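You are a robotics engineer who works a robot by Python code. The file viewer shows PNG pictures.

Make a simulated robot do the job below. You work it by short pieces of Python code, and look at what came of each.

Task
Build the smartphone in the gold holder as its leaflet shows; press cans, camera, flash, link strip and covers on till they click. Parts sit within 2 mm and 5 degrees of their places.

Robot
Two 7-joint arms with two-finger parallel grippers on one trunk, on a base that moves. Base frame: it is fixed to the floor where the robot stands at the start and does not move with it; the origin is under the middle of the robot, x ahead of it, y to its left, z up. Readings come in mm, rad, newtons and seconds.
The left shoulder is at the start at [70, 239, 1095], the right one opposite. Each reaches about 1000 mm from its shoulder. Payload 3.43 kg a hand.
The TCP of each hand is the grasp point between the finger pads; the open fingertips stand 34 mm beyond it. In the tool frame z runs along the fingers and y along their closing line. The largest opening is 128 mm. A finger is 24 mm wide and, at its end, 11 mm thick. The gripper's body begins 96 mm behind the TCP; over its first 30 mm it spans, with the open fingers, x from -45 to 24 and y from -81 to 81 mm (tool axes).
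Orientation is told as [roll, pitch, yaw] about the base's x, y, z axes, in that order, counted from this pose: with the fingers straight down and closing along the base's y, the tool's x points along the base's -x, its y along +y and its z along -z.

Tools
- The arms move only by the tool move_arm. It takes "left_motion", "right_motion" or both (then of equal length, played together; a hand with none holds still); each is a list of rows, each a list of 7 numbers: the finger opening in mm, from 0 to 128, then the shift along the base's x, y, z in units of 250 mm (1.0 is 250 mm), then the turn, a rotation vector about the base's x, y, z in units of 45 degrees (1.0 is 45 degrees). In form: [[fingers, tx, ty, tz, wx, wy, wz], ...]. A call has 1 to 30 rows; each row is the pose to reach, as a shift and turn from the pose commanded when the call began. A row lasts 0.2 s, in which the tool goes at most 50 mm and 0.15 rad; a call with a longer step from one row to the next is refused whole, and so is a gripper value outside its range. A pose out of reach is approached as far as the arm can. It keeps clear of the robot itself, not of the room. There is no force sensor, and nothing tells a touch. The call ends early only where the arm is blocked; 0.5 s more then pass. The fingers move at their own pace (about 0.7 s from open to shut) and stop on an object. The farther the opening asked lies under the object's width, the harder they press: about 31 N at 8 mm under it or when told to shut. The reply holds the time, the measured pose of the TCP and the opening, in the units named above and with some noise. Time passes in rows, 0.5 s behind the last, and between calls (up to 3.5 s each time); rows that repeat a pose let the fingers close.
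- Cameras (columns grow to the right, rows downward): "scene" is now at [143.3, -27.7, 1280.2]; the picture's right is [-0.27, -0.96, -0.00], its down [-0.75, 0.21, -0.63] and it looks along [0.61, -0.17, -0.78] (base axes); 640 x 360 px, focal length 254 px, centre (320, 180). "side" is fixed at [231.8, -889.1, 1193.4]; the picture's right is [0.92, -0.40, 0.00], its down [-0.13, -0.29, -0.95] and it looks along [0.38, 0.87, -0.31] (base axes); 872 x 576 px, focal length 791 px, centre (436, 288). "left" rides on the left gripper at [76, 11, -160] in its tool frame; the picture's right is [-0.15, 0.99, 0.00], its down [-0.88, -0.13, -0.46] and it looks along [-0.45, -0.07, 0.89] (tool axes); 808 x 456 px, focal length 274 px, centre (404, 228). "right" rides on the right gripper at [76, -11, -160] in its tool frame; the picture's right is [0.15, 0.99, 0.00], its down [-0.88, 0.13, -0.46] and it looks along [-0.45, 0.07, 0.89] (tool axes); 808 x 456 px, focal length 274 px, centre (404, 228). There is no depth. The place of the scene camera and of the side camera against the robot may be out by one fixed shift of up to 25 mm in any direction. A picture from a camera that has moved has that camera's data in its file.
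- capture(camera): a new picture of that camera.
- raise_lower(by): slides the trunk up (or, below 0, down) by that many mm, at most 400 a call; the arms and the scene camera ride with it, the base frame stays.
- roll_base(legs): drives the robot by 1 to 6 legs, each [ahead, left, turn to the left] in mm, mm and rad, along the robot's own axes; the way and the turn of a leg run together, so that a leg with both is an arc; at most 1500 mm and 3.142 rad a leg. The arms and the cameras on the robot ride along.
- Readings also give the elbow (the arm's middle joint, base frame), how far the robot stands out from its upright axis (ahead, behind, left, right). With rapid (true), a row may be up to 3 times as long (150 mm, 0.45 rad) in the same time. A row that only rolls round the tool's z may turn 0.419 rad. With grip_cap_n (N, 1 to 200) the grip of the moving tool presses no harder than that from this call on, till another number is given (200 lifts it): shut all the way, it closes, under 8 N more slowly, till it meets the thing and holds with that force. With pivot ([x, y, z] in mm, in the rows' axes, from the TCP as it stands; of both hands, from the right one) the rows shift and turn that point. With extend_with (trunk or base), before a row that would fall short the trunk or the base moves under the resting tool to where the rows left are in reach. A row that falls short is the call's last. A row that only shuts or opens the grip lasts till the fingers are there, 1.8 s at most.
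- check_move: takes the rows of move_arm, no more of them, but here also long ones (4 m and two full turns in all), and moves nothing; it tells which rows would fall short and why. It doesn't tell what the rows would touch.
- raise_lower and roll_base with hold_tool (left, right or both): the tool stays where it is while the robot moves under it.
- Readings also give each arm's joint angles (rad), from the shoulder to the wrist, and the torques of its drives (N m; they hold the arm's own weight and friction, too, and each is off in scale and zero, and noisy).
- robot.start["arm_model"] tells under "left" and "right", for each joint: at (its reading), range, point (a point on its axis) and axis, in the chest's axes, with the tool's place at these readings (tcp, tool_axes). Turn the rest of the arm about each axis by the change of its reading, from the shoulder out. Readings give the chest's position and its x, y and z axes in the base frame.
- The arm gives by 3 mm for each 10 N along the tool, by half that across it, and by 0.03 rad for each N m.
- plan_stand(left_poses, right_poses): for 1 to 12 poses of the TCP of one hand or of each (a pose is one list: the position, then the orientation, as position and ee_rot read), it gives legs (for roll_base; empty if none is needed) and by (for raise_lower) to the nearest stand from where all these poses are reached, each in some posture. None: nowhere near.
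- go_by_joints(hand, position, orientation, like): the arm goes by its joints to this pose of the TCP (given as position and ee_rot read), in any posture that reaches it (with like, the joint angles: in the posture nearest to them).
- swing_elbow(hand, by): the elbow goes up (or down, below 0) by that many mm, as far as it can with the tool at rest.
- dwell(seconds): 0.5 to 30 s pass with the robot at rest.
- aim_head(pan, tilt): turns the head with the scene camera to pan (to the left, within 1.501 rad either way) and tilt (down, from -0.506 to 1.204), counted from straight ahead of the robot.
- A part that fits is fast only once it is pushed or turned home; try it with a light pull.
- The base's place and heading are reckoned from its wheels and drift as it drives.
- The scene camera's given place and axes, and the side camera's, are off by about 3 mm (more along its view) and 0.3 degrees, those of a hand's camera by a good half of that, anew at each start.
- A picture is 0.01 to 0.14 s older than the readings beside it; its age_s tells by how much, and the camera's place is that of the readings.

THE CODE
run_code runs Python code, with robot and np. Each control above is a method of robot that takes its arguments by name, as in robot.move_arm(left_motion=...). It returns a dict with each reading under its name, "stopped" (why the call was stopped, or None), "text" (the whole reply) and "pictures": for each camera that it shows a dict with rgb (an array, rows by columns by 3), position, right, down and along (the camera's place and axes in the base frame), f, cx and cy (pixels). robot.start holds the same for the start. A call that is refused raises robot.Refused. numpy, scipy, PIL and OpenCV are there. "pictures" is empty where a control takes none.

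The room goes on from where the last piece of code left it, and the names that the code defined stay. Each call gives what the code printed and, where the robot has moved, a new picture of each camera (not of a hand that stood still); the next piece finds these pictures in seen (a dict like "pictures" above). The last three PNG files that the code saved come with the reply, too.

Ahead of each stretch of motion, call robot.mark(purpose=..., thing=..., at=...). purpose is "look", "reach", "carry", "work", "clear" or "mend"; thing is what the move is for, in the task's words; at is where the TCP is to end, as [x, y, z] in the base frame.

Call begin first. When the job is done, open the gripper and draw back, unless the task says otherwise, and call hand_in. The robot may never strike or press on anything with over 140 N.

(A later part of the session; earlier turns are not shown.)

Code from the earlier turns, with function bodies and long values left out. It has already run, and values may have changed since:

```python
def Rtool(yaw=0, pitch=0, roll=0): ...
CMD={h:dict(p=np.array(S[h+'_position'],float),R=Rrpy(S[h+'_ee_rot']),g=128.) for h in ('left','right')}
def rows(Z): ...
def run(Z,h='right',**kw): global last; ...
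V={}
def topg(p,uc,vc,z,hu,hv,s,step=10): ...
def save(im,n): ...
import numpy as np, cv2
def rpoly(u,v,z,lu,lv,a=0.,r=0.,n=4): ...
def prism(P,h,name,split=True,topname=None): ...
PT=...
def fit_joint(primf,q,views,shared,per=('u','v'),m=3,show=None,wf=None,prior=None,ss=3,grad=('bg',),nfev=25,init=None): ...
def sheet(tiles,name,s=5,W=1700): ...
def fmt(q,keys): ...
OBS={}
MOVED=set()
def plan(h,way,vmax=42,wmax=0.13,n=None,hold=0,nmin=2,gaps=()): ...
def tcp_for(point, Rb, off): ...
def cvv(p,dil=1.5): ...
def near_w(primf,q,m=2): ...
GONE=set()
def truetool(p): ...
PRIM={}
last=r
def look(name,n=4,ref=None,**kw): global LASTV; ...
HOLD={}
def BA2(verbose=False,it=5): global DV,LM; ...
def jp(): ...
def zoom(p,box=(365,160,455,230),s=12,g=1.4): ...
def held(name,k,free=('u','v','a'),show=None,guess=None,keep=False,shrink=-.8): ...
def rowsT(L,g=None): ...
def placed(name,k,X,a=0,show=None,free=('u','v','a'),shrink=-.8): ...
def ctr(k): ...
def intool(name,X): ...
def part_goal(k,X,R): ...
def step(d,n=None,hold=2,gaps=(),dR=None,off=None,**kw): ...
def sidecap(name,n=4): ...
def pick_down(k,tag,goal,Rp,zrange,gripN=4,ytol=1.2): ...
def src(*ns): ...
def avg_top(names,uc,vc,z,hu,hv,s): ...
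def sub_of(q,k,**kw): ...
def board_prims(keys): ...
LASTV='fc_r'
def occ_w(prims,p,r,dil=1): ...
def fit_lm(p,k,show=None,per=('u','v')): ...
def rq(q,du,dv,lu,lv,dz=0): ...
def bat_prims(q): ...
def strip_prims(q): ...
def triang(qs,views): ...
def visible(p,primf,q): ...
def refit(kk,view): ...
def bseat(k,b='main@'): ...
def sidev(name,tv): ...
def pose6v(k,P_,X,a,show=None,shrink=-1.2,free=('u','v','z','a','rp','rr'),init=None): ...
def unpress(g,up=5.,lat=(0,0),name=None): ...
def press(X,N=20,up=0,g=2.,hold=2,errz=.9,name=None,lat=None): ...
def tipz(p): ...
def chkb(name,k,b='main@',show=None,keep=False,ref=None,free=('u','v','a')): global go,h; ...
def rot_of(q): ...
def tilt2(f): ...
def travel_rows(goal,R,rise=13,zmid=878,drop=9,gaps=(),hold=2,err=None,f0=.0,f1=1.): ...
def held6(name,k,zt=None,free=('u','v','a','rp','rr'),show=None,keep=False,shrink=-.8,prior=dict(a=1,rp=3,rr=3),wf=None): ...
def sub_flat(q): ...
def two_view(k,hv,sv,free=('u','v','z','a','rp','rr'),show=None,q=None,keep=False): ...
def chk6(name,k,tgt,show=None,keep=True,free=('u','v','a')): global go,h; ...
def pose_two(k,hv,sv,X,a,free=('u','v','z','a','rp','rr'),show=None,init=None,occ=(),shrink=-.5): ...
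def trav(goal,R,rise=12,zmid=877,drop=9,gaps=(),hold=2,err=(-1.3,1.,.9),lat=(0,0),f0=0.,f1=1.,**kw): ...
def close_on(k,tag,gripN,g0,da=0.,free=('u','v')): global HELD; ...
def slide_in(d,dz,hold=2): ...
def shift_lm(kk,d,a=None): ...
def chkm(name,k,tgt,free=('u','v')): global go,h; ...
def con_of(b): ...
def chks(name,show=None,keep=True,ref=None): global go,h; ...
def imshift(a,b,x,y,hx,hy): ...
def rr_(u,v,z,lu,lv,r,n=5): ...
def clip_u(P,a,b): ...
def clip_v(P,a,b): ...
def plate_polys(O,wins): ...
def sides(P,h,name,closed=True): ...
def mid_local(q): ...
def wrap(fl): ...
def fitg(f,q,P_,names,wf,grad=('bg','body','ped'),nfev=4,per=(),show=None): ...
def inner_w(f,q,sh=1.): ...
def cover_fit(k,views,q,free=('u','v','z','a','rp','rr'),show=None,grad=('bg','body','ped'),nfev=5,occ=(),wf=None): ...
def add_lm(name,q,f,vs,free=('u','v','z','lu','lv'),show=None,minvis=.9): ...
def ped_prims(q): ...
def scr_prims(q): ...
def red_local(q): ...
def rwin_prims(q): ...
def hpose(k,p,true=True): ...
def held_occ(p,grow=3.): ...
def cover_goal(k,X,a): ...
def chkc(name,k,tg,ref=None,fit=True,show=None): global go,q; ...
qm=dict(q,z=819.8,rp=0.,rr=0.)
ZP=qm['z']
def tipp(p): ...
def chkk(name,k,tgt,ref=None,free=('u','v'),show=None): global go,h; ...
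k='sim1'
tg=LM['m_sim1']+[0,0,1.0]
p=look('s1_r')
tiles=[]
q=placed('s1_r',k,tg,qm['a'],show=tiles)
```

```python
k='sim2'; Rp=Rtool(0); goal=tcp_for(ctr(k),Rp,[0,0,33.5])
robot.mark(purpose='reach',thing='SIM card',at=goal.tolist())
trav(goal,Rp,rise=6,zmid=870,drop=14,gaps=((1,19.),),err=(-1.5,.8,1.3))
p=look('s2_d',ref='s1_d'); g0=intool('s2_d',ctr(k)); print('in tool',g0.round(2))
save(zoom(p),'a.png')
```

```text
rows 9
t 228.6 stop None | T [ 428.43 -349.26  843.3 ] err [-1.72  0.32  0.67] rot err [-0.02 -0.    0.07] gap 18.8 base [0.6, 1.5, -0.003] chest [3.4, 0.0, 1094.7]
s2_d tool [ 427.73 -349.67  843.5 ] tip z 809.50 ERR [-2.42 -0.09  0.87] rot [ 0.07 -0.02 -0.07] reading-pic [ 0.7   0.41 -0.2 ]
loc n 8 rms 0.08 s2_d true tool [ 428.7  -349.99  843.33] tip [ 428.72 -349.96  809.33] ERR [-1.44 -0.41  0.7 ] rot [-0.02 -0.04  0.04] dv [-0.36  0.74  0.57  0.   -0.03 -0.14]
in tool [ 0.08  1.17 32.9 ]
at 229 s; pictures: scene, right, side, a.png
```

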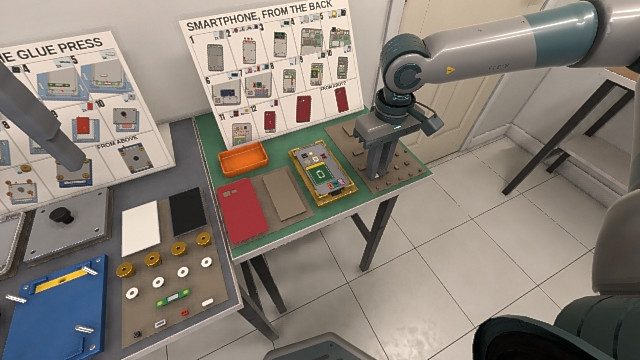

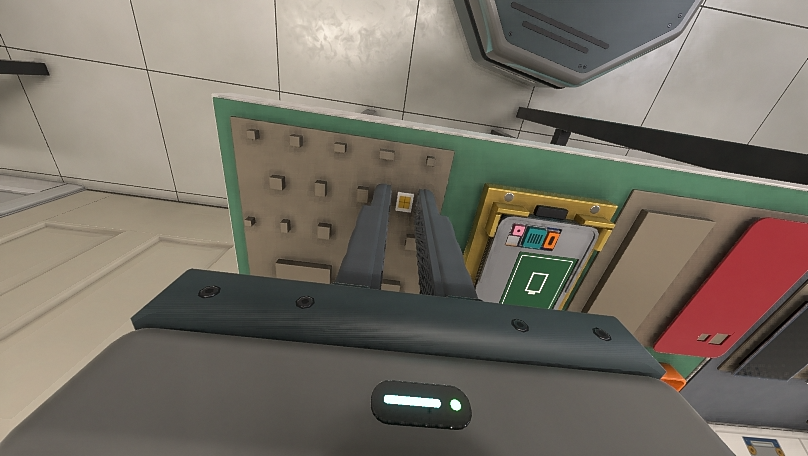

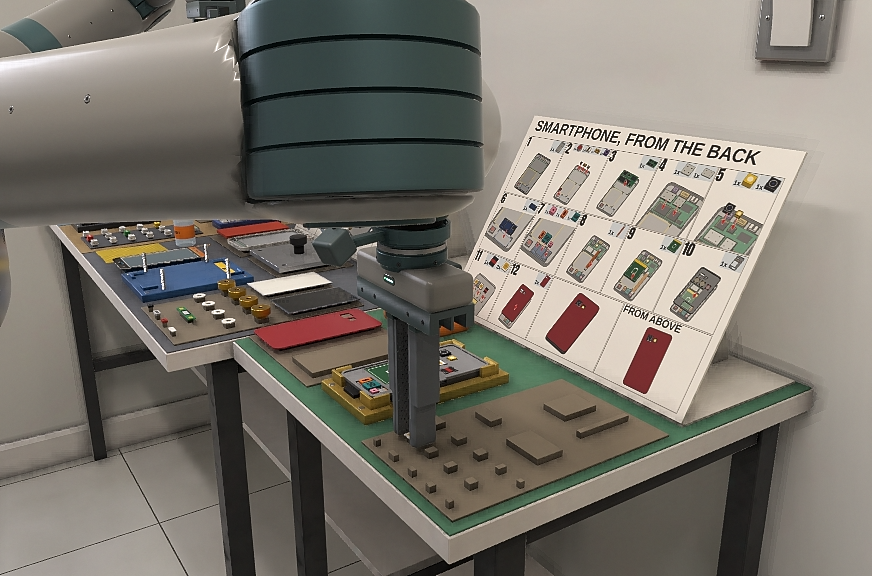

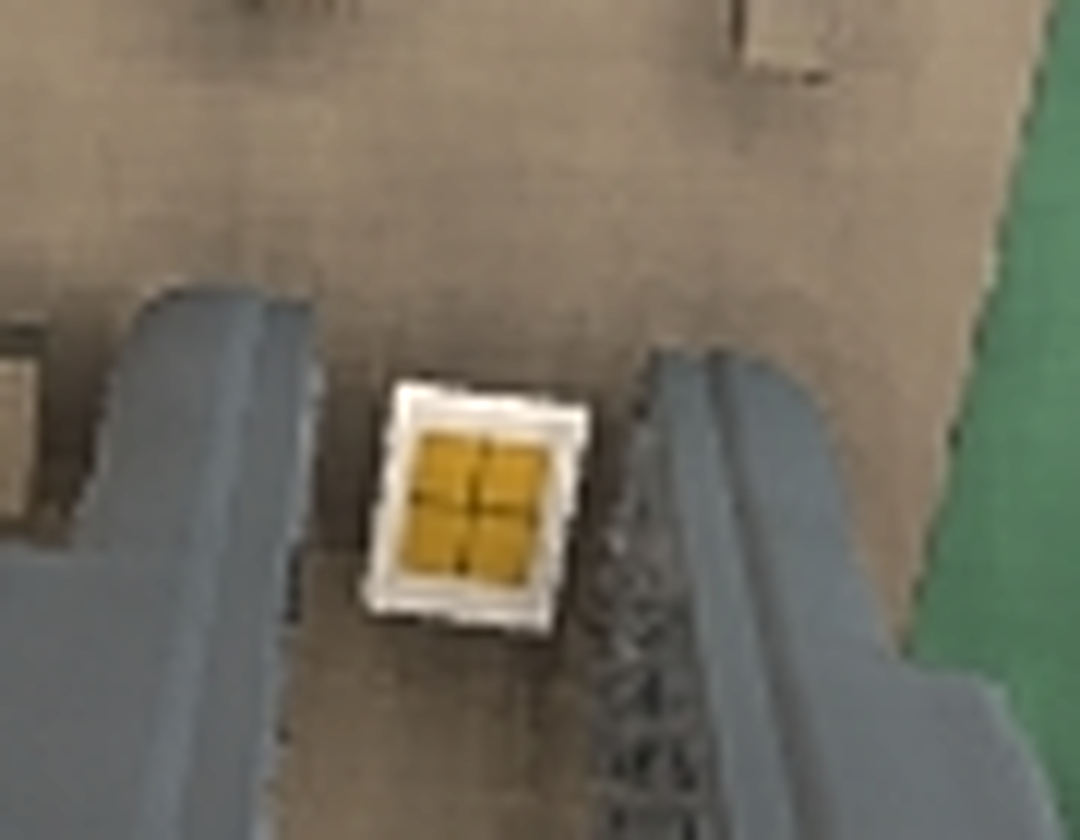

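```python
k='sim2'; tiles=[]
Z=rowsT([[0,.9,.35]]*3); Z[2,0]=0; MOVED.add(k); run(Z,grip_cap_n=4)
p=look('s2_g'); g=intool('s2_g',ctr(k)); print('in tool',g.round(2))
HOLD[k]=dict(da=0.); held('s2_g',k,guess=[g[0],0,g[2]],show=tiles,free=('u','v')); HELD=k
save(zoom(p),'a.png')
sidecap('side46',6)
save(cv2.resize(V['side46']['rgb'][340:390,410:480].astype(np.uint8),None,fx=14,fy=14,interpolation=cv2.INTER_CUBIC),'b.png')
```

```text
t 230.0 stop None | T [ 428.64 -349.8   843.7 ] err [-1.51 -1.12  0.72] rot err [-0.02  0.11  0.07] gap 11.5 base [0.6, 1.5, -0.003] chest [3.5, 0.0, 1094.6]
s2_g tool [ 428.27 -348.09  843.33] tip z 809.33 ERR [-1.88  0.6   0.35] rot [0.03 0.02 0.01] reading-pic [ 0.37 -1.72  0.37]
loc n 7 rms 0.06 s2_g true tool [ 429.08 -348.68  843.56] tip [ 429.06 -348.66  809.56] ERR [-1.06  0.    0.59] rot [-0.04  0.04  0.04] dv [-0.55  0.83  0.12  0.03 -0.05 -0.06]
in tool [ 0.41 -0.12 33.14]
held sim2 tool off [ 0.27 -0.06 33.14] da 0.00 rms 5.7 at [ 428.79 -348.72  810.43] yaw 0.04
at 230 s; pictures: scene, right, side, a.png, b.png
```

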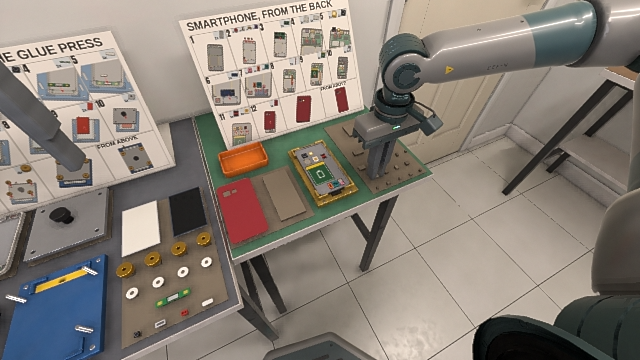

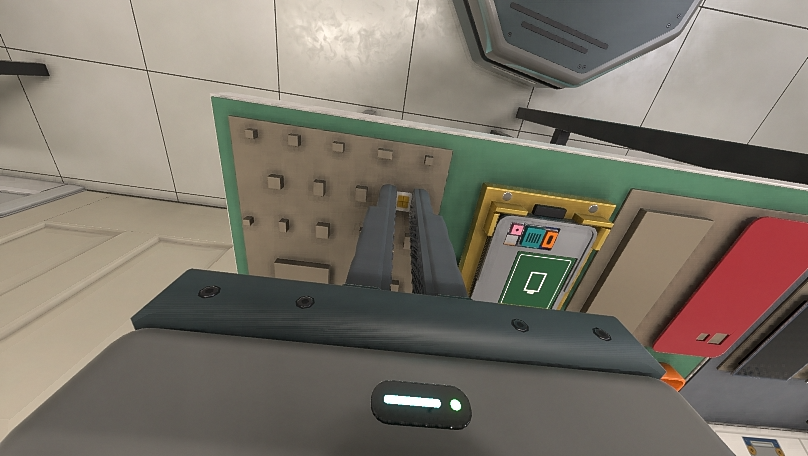

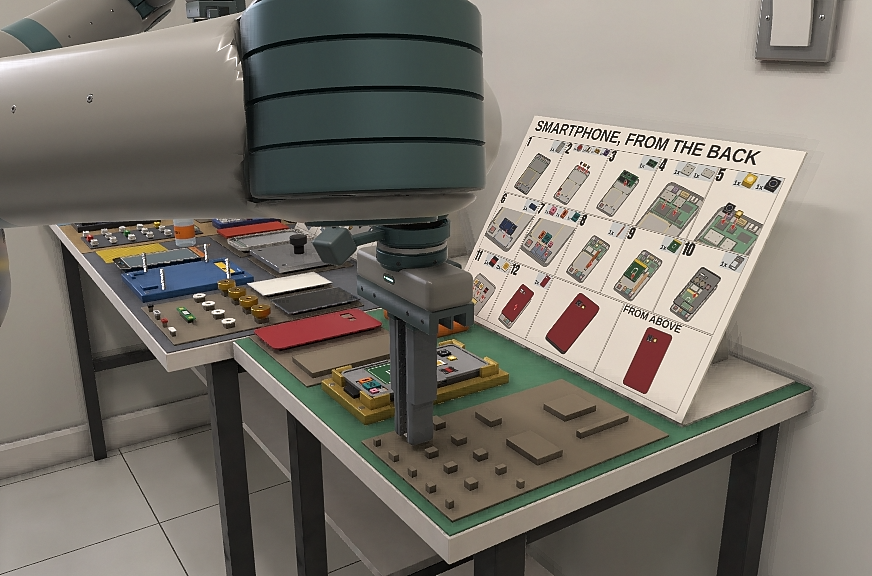

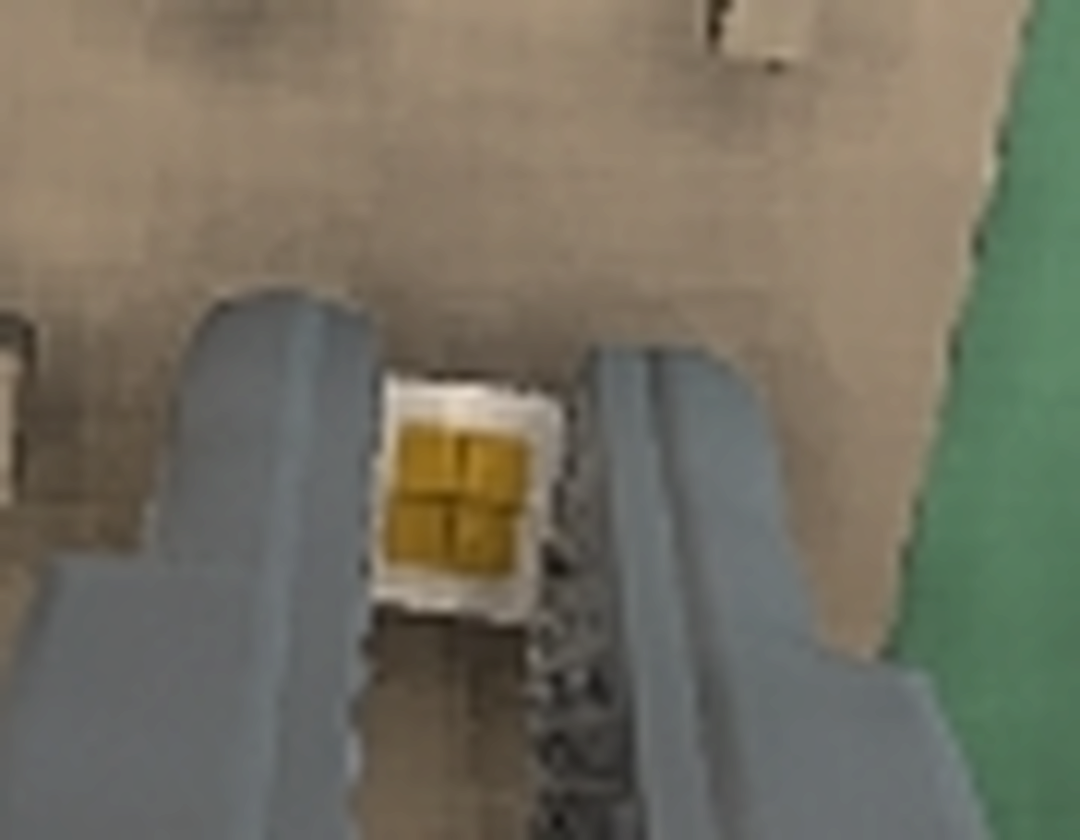

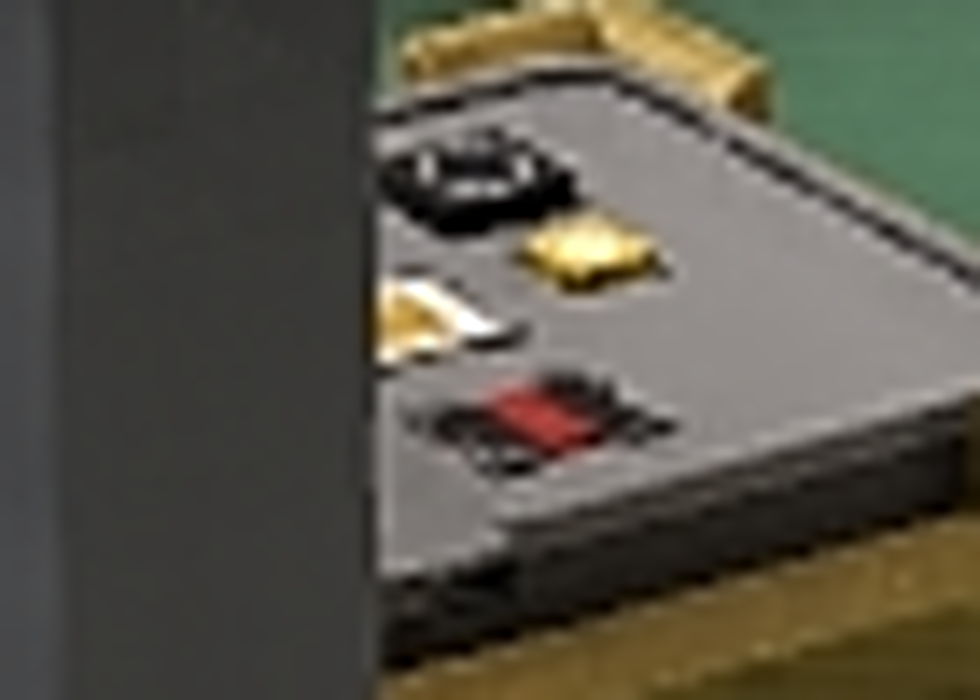

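```python
k='sim2'; tg=LM['m_sim2']+[0,0,1.0]; Rq=Rtool(qm['a']); goal=part_goal(k,tg,Rq); goal[2]=ZP+2.7+35.15
robot.mark(purpose='carry',thing='SIM card',at=(goal-[0,0,.6]).tolist())
trav(goal,Rq,rise=15,zmid=874,drop=9,err=(-0.9,.8,.95)); GONE.add('m_sim2'); REF=last
p=chkk('s2_p1',k,tg,ref='s1_r')
save(zoom(p,(345,160,455,235),11),'a.png')
```

```text
rows 10
t 232.1 stop None | T [ 529.35 -216.54  858.4 ] err [-1.18  1.09  1.7 ] rot err [-0.14  0.11  0.01] gap 11.5 base [0.6, 1.5, -0.003] chest [4.2, 0.5, 1095.8]
s2_p1 tool [ 529.62 -215.15  858.51] tip z 824.51 ERR [-0.91  2.47  1.81] rot [-0.01  0.18  0.03] reading-pic [-0.27 -1.39 -0.11]
loc n 10 rms 0.06 s2_p1 true tool [ 529.54 -216.15  858.07] tip [ 529.44 -216.16  824.07] ERR [-1.    1.47  1.37] rot [-0.08  0.17  0.07] dv [-0.82 -0.41  0.28 -0.   -0.05 -0.07]
held sim2 tool off [ 0.3  -0.05 33.14] da 0.00 rms 5.7 at [ 529.17 -216.22  824.94] yaw 0.01
to go [ 0.2  -0.66 -4.14] tip over plate 3.12 F [0. 0. 0.]
at 232 s; pictures: scene, right, side, a.png
```

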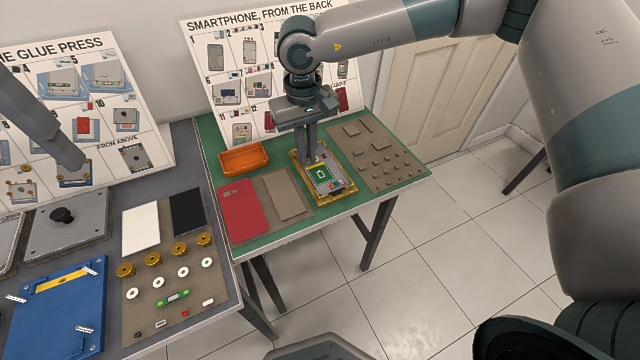

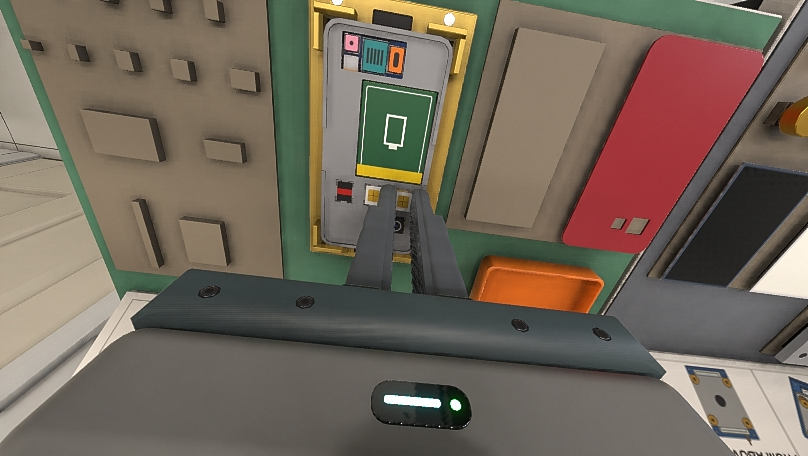

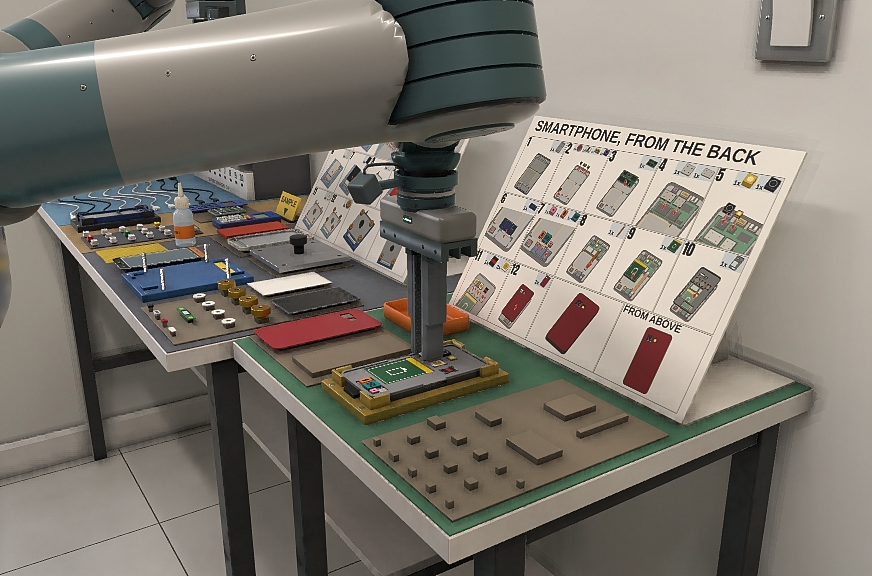

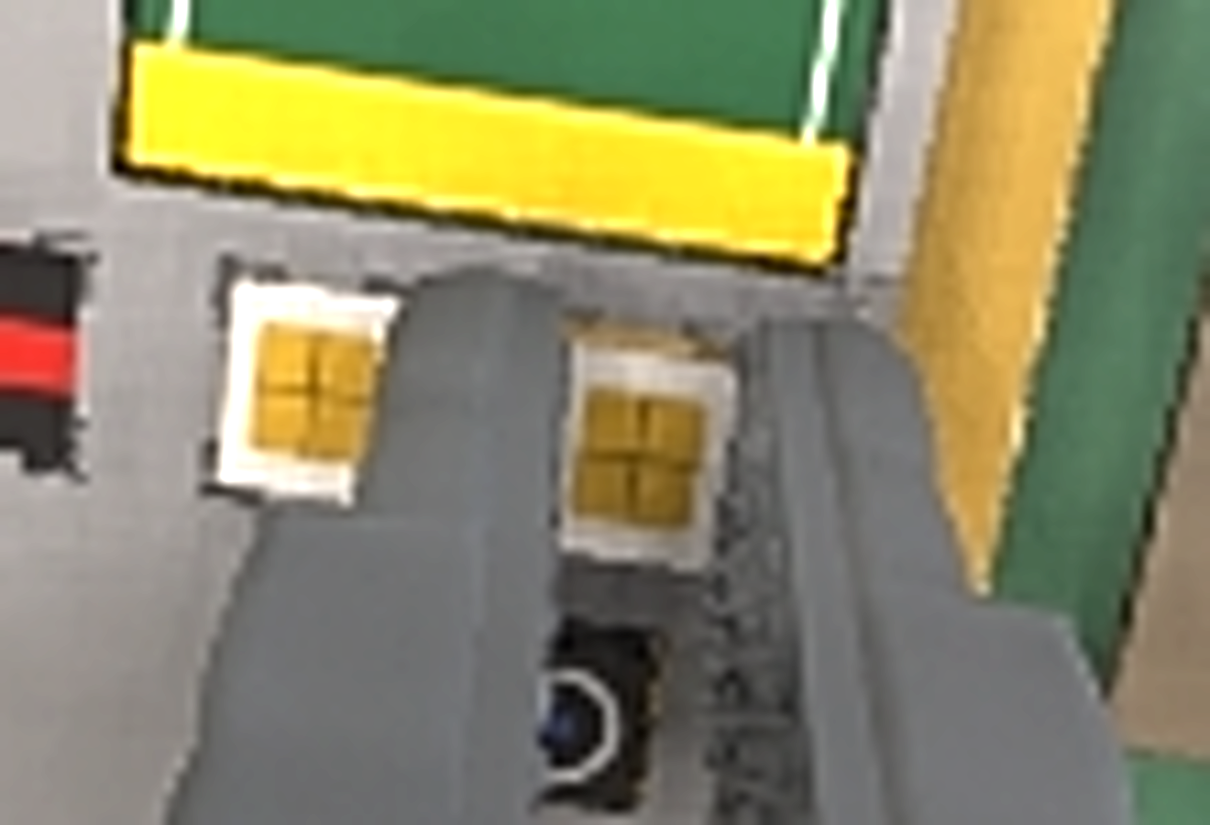

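```python
step([.3,-.45,-.8],n=1)
p=chkk('s2_p2',k,tg)
```

```text
step [ 0.3  -0.45 -0.8 ]
t 232.8 stop None | T [ 529.01 -216.78  855.5 ] err [-1.83  1.29 -0.4 ] rot err [-0.02  0.11  0.13] gap 11.5 base [0.6, 1.5, -0.003] chest [4.1, 0.4, 1095.8]
s2_p2 tool [ 530.55 -216.68  856.84] tip z 822.84 ERR [-0.28  1.39  0.94] rot [-0.01  0.08  0.05] reading-pic [-1.54 -0.1  -1.34]
loc n 10 rms 0.07 s2_p2 true tool [ 530.01 -216.79  857.12] tip [ 529.93 -216.76  823.12] ERR [-0.82  1.28  1.22] rot [-0.04  0.13  0.09] dv [-0.04 -0.19 -0.5   0.06  0.   -0.05]
held sim2 tool off [ 0.31 -0.05 33.14] da 0.00 rms 5.6 at [ 529.66 -216.83  823.98] yaw 0.04
to go [-0.3  -0.06 -3.18] tip over plate 2.17 F [-0.3 -0.1  0.3]
at 233 s; pictures: scene, side
```

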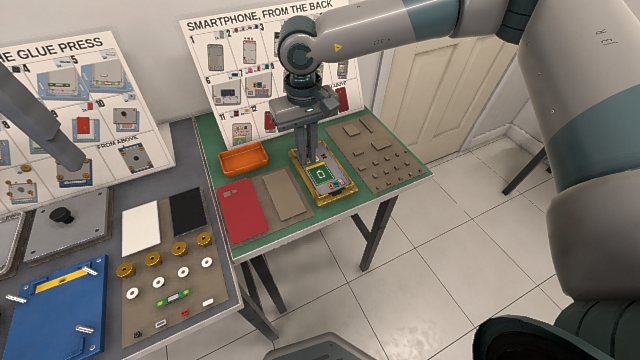

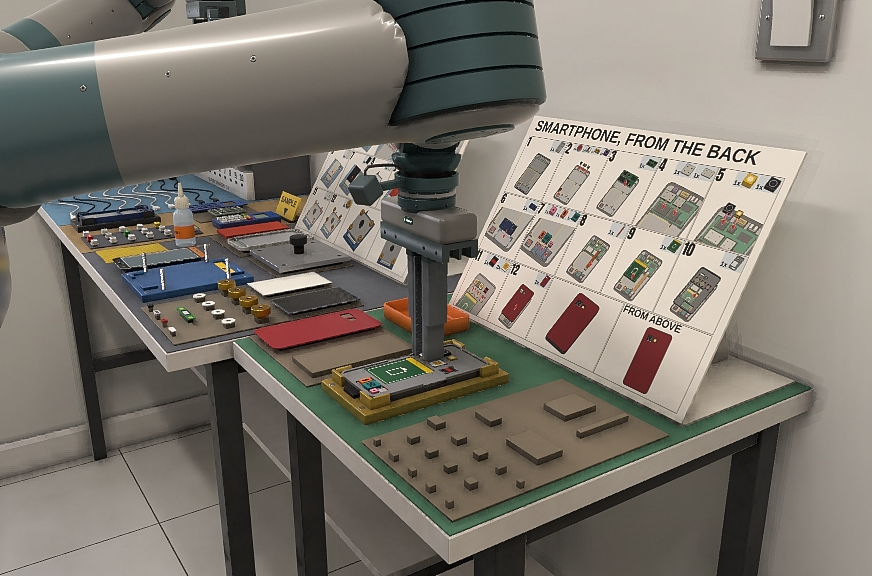

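```python
robot.mark(purpose='clear',thing='SIM card',at=(truetool(V[LASTV])[0]+[0,0,4]).tolist())
run(rowsT([[0,0,0],[0,0,1],[0,0,4]],g=16.)); HELD=None
p=look('s2_r'); sidecap('side47',6); tiles=[]
q=placed('s2_r',k,tg,qm['a'],show=tiles); qs2=q
save(zoom(p,(335,160,445,235),11),'a.png')
save(cv2.resize(V['side47']['rgb'][340:390,400:470].astype(np.uint8),None,fx=14,fy=14,interpolation=cv2.INTER_CUBIC),'b.png')
```

```text
t 234.0 stop None | T [ 530.   -217.46  861.1 ] err [-0.83  0.61  1.2 ] rot err [-0.14  0.11  0.13] gap 15.4 base [0.6, 1.5, -0.003] chest [4.1, 0.4, 1095.8]
s2_r tool [ 528.28 -216.99  861.  ] tip z 827.00 ERR [-2.56  1.08  1.1 ] rot [0.02 0.12 0.23] reading-pic [ 1.73 -0.47  0.1 ]
loc n 10 rms 0.06 s2_r true tool [ 529.45 -217.03  860.56] tip [ 529.39 -217.02  826.56] ERR [-1.39  1.04  0.66] rot [-0.06  0.1   0.09] dv [ 0.19  0.82  0.92 -0.   -0.13  0.09]
placed sim2 off seat [0.25 0.06 0.  ] yaw -0.19 rms 8.2
at 234 s; pictures: scene, right, side, a.png, b.png
```

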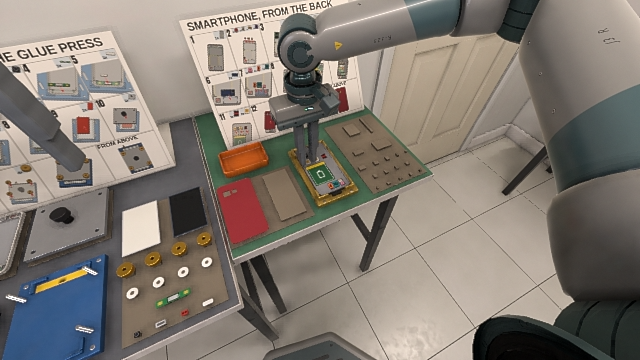

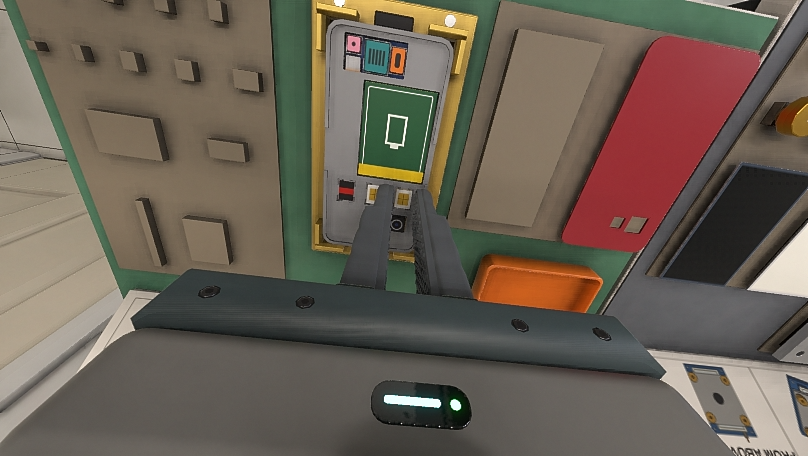

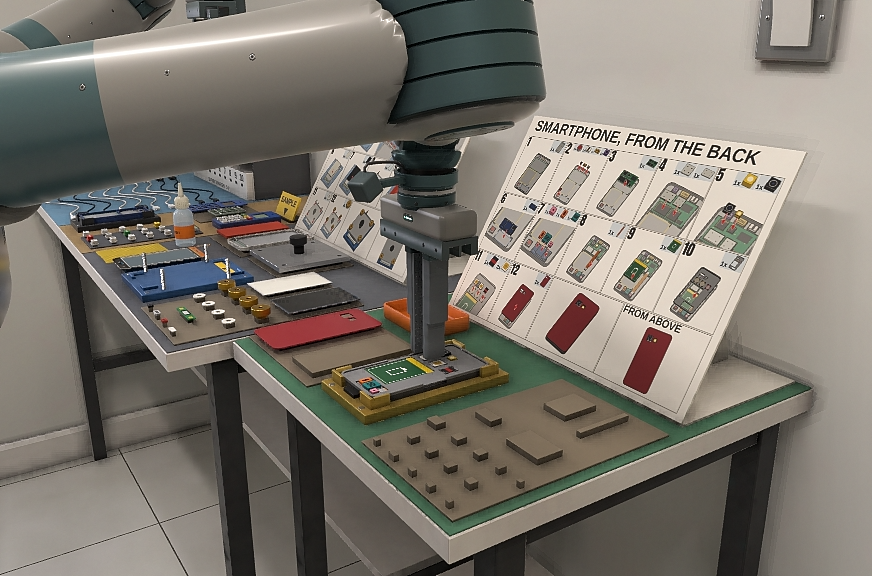

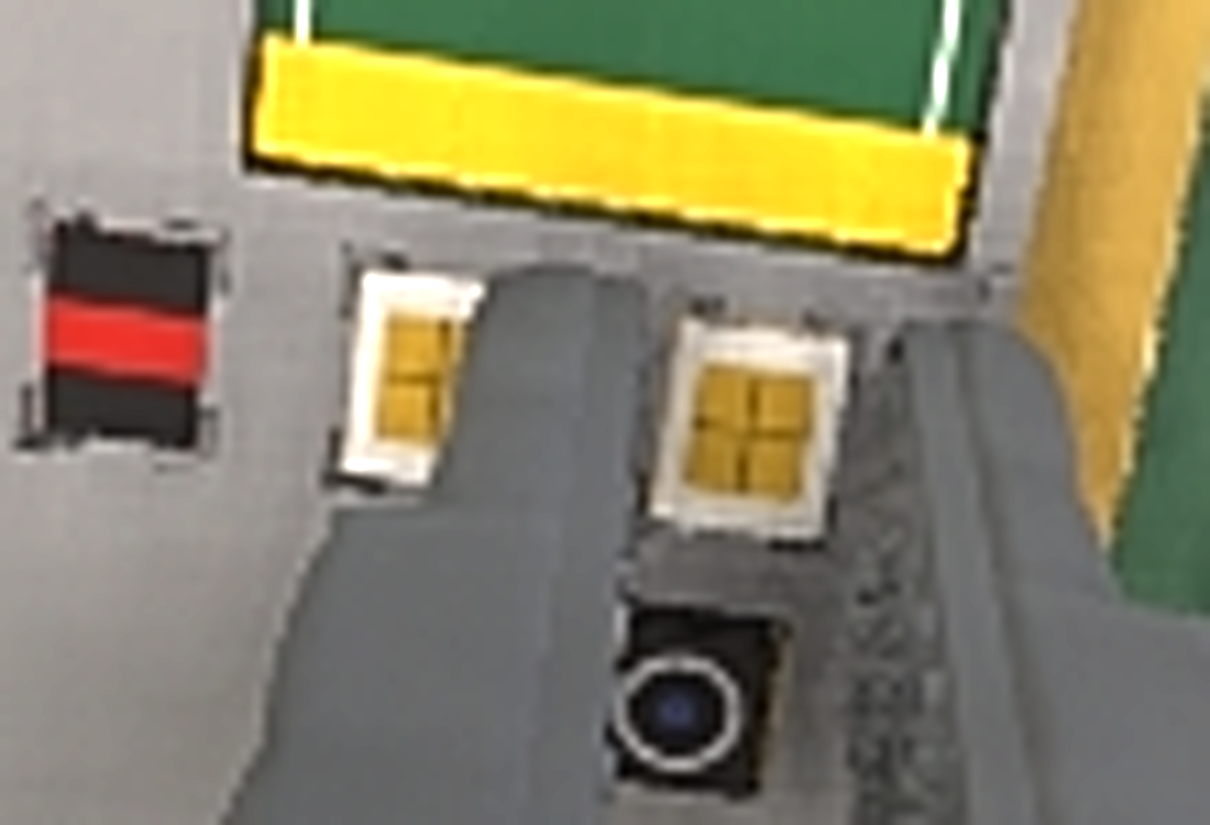

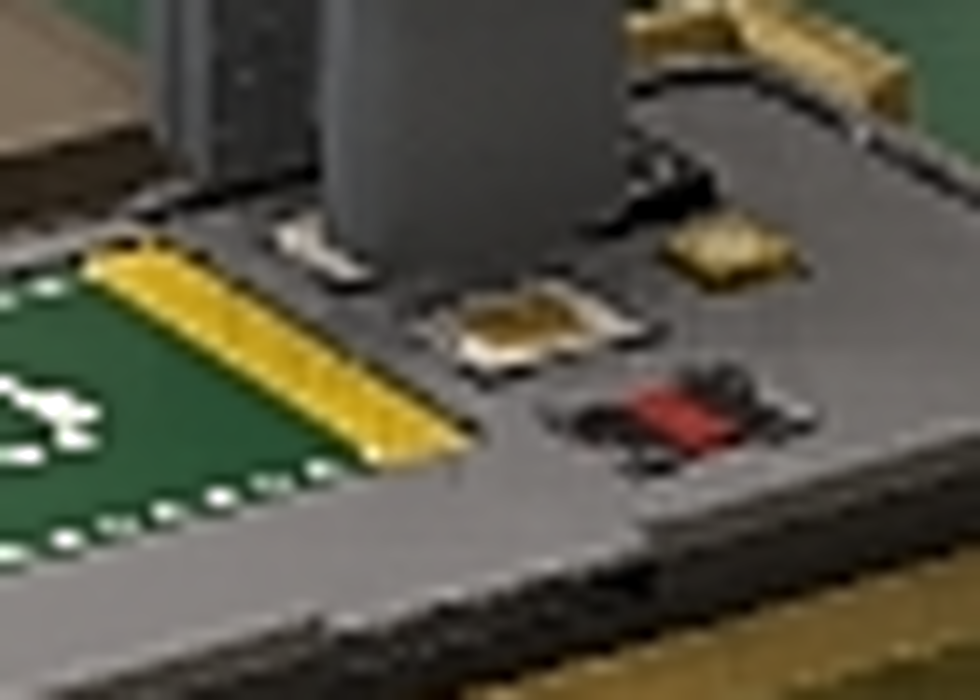

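```python
vs=['md_u','sd_r','s2_r','s1_d','md_p1']; P_=[cvv(V[n]) for n in vs]
qp=dict(kind='box',u=476.35,v=-131.85,z=809.3,a=0.,lu=135.4,lv=57.6,h=7.)
o,e=fit_joint(ped_prims,qp,P_[:4],['u','v','z','lu','lv'],per=(),wf=near_w(ped_prims,qp,2),m=3,nfev=6,ss=2,grad=('bg','ped')); qp=o[0]; print(fmt(qp,['u','v','z','lu','lv']),e)
tiles=[]
for nm,s in(('k_midN',-1),('k_midF',1)):
    uc=qp['u']+s*(qp['lu']/2-12); qq=dict(qp,u=uc,lu=24.,mask=prism(rpoly(uc-s*16,qp['v'],qp['z']+.5,20,80),9,'o'),minvis=.9)
    PT[nm]=qq; PRIM[nm]=ped_prims; LM[nm]=ctr(nm); OBS[nm]={}
    r_=np.array([(lambda a:[a['u']-qq['u'],a['v']-qq['v']])(fit_lm(p_,nm,tiles if i==0 else None)) for i,p_ in enumerate(P_) if visible(p_,ped_prims,qq)>.9]); print(nm,r_.round(2).tolist())
    m=r_.mean(0); shift_lm(nm,m)
save(np.hstack([topg(cvv(V[n]),476,0,803,90,50,7,10) for n in ['md_d','s2_r']]).astype(np.uint8),'a.png'); sheet(tiles,'b.png',s=5)
k='red'; Rp=Rtool(0); goal=tcp_for(ctr(k),Rp,[0,0,32.4])
c=CMD['right']['p']; Z=plan('right',[(c+[0,0,8],None),((c+goal)/2+[0,0,22],Rp),(goal+[0,0,18],Rp),(goal,Rp)],gaps=((1,84),))
print(robot.check_move(right_motion=rows(Z))['text'][:900])
```

```text
u=476.30 v=-131.87 z=809.12 lu=133.49 lv=57.82 2.4843513004446893
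k_midN [[-0.04, -0.0], [-0.06, 0.05], [-0.01, 0.04], [-0.0, 0.07], [-0.07, 0.07]]
k_midF [[0.03, -0.04], [0.05, -0.06]]
every row is in reach
at 234 s; pictures: scene, side, a.png, b.png
```

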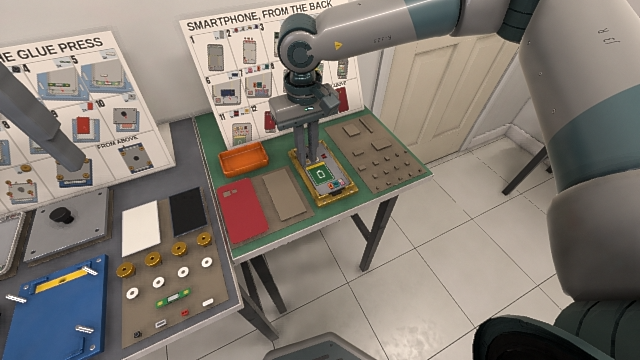

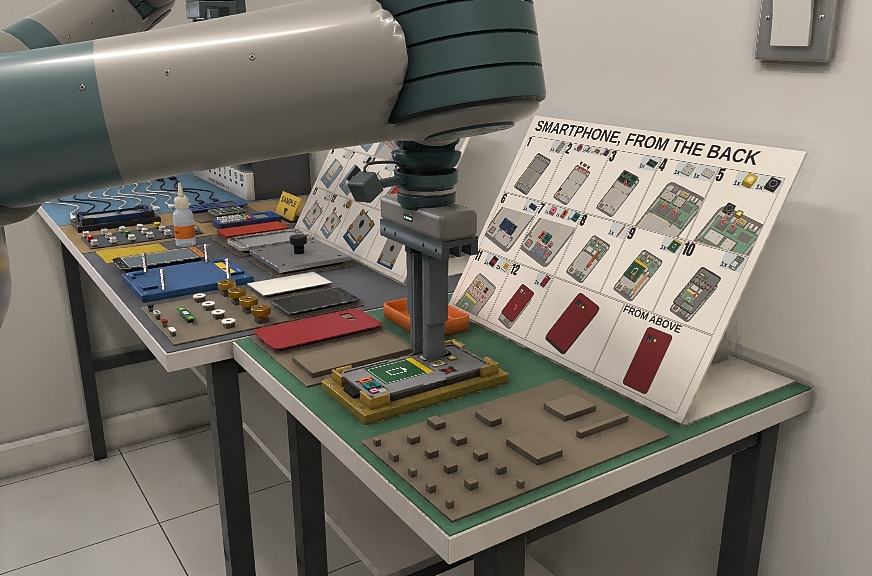

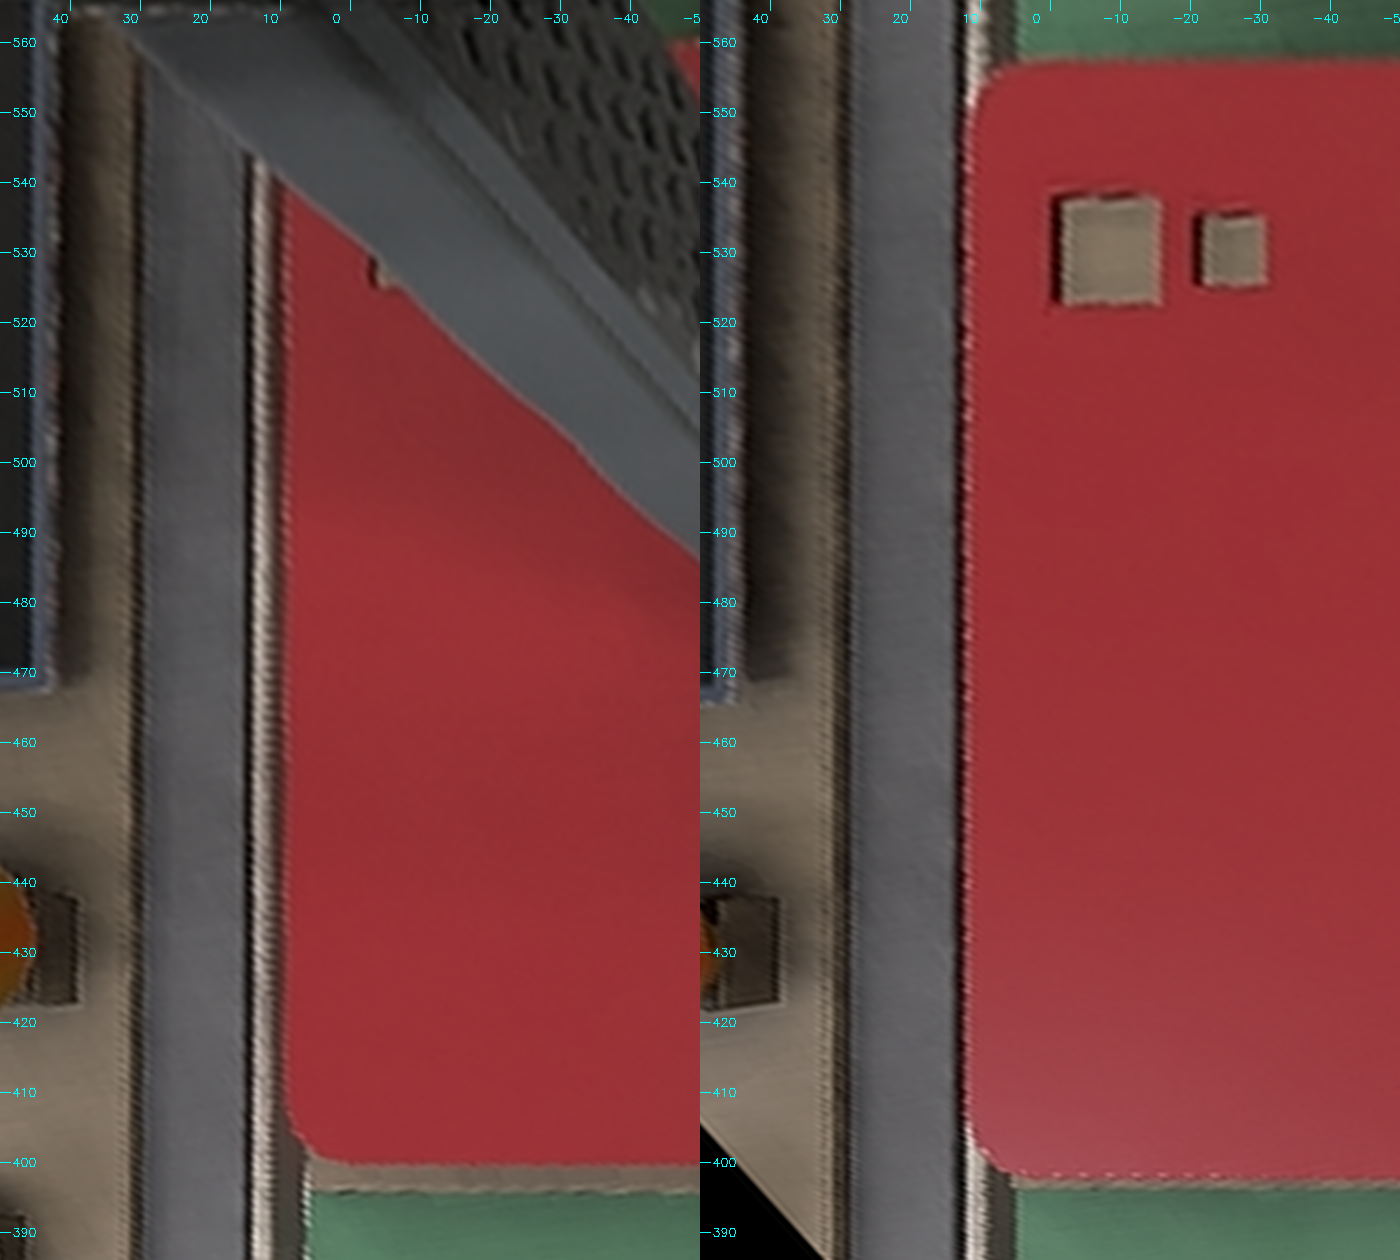

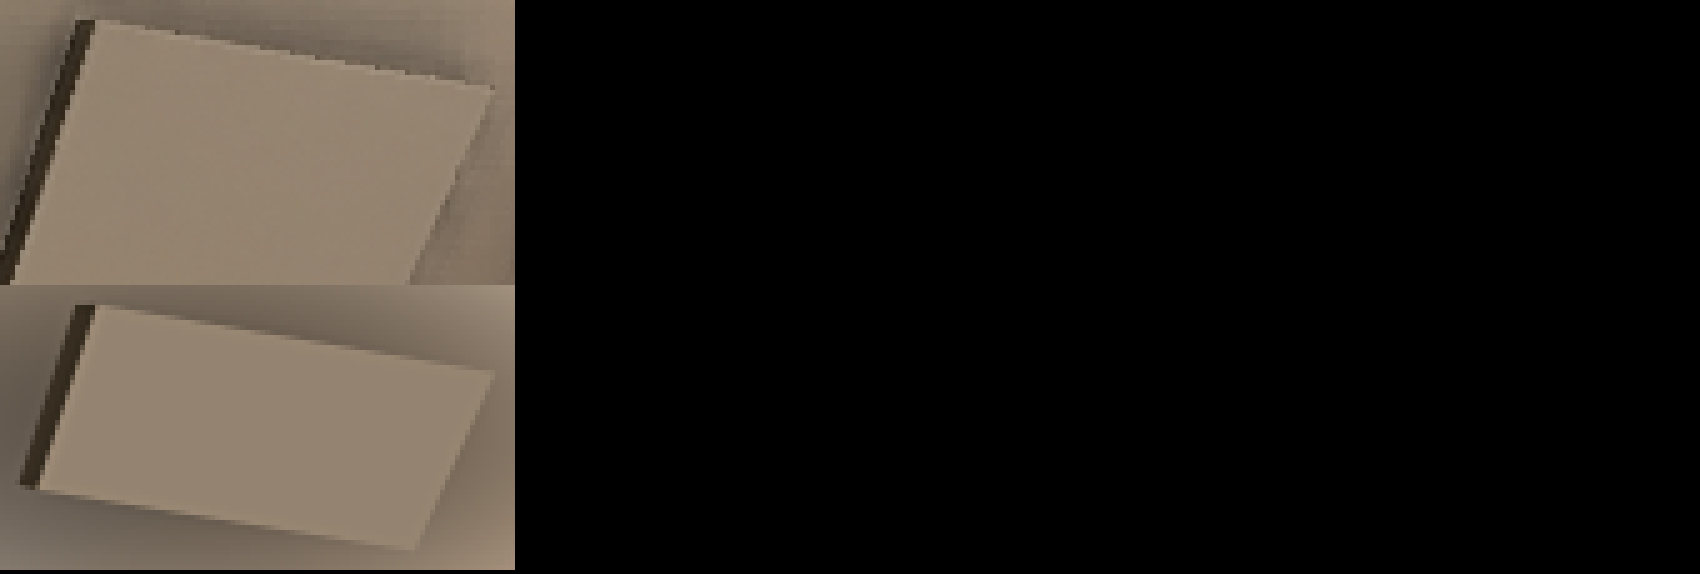

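```python
robot.mark(purpose='reach',thing='red back cover',at=goal.tolist())
trav(goal,Rp,rise=6,zmid=872,drop=16,gaps=((1,85.),),err=(-2.0,1.1,1.2))
p=look('rd_d',ref='s2_r'); print('in tool',intool('rd_d',ctr(k)).round(2)); jp(); sidecap('side48',8); tiles=[]
qd=cover_fit(k,[cvv(p,dil=1)],PT[k],free=('u','v','a'),show=tiles,grad=('bg','body'))
print('in tool',intool('rd_d',np.array([qd['u'],qd['v'],qd['z']])).round(2))
Pn=[cvv(V['s2_r'],dil=1),cvv(V['s1_r'],dil=1),cvv(V['rd_d'],dil=1),sidev('side48','rd_d')]
for kk in ['sd','sim1','sim2']: pose6v(kk,Pn,LM['m_'+kk]+[0,0,1.],qm['a'],shrink=-.3)
save(cv2.resize(V['side48']['rgb'][340:390,400:480].astype(np.uint8),None,fx=16,fy=16,interpolation=cv2.INTER_CUBIC),'b.png')
```

```text
rows 11
t 236.5 stop None | T [477.69 -34.44 843.5 ] err [-0.96  2.31  1.6 ] rot err [0.15 0.06 0.01] gap 84.6 base [0.6, 1.5, -0.003] chest [5.0, 1.4, 1096.6]
rd_d tool [476.56 -35.12 842.15] tip z 808.15 ERR [-2.09  1.63  0.25] rot [ 0.14 -0.05 -0.02] reading-pic [1.13 0.67 1.35]
loc n 6 rms 0.08 rd_d true tool [476.62 -34.92 842.77] tip [476.62 -34.82 808.77] ERR [-2.03  1.83  0.87] rot [0.09 0.01 0.01] dv [ 0.26  0.56 -0.51  0.07 -0.02 -0.04]
in tool [-0.03 -0.83 32.07]
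[1.772, 0.166, -1.838, 1.937, -1.47, 1.283, -1.583] [24.08, 1.55, 8.63, -1.14, -0.07, -0.29, 0.0] [488.1, -281.6, 1173.0]
red u=476.80 v=-35.64 z=810.70 a=0.02 rp=0.00 rr=0.00 rms 5.20
in tool [-0.19 -0.81 32.07]
sd off [-0.14  0.35  0.16] yaw 0.4 pitch 0.4 roll 0.9 rms 5.02
sim1 off [-0.14  0.05  0.06] yaw -0.1 pitch -0.2 roll -0.2 rms 6.91
sim2 off [0.18 0.12 0.1 ] yaw -0.0 pitch -0.4 roll -0.4 rms 6.09
at 236 s; pictures: scene, right, side, b.png
```

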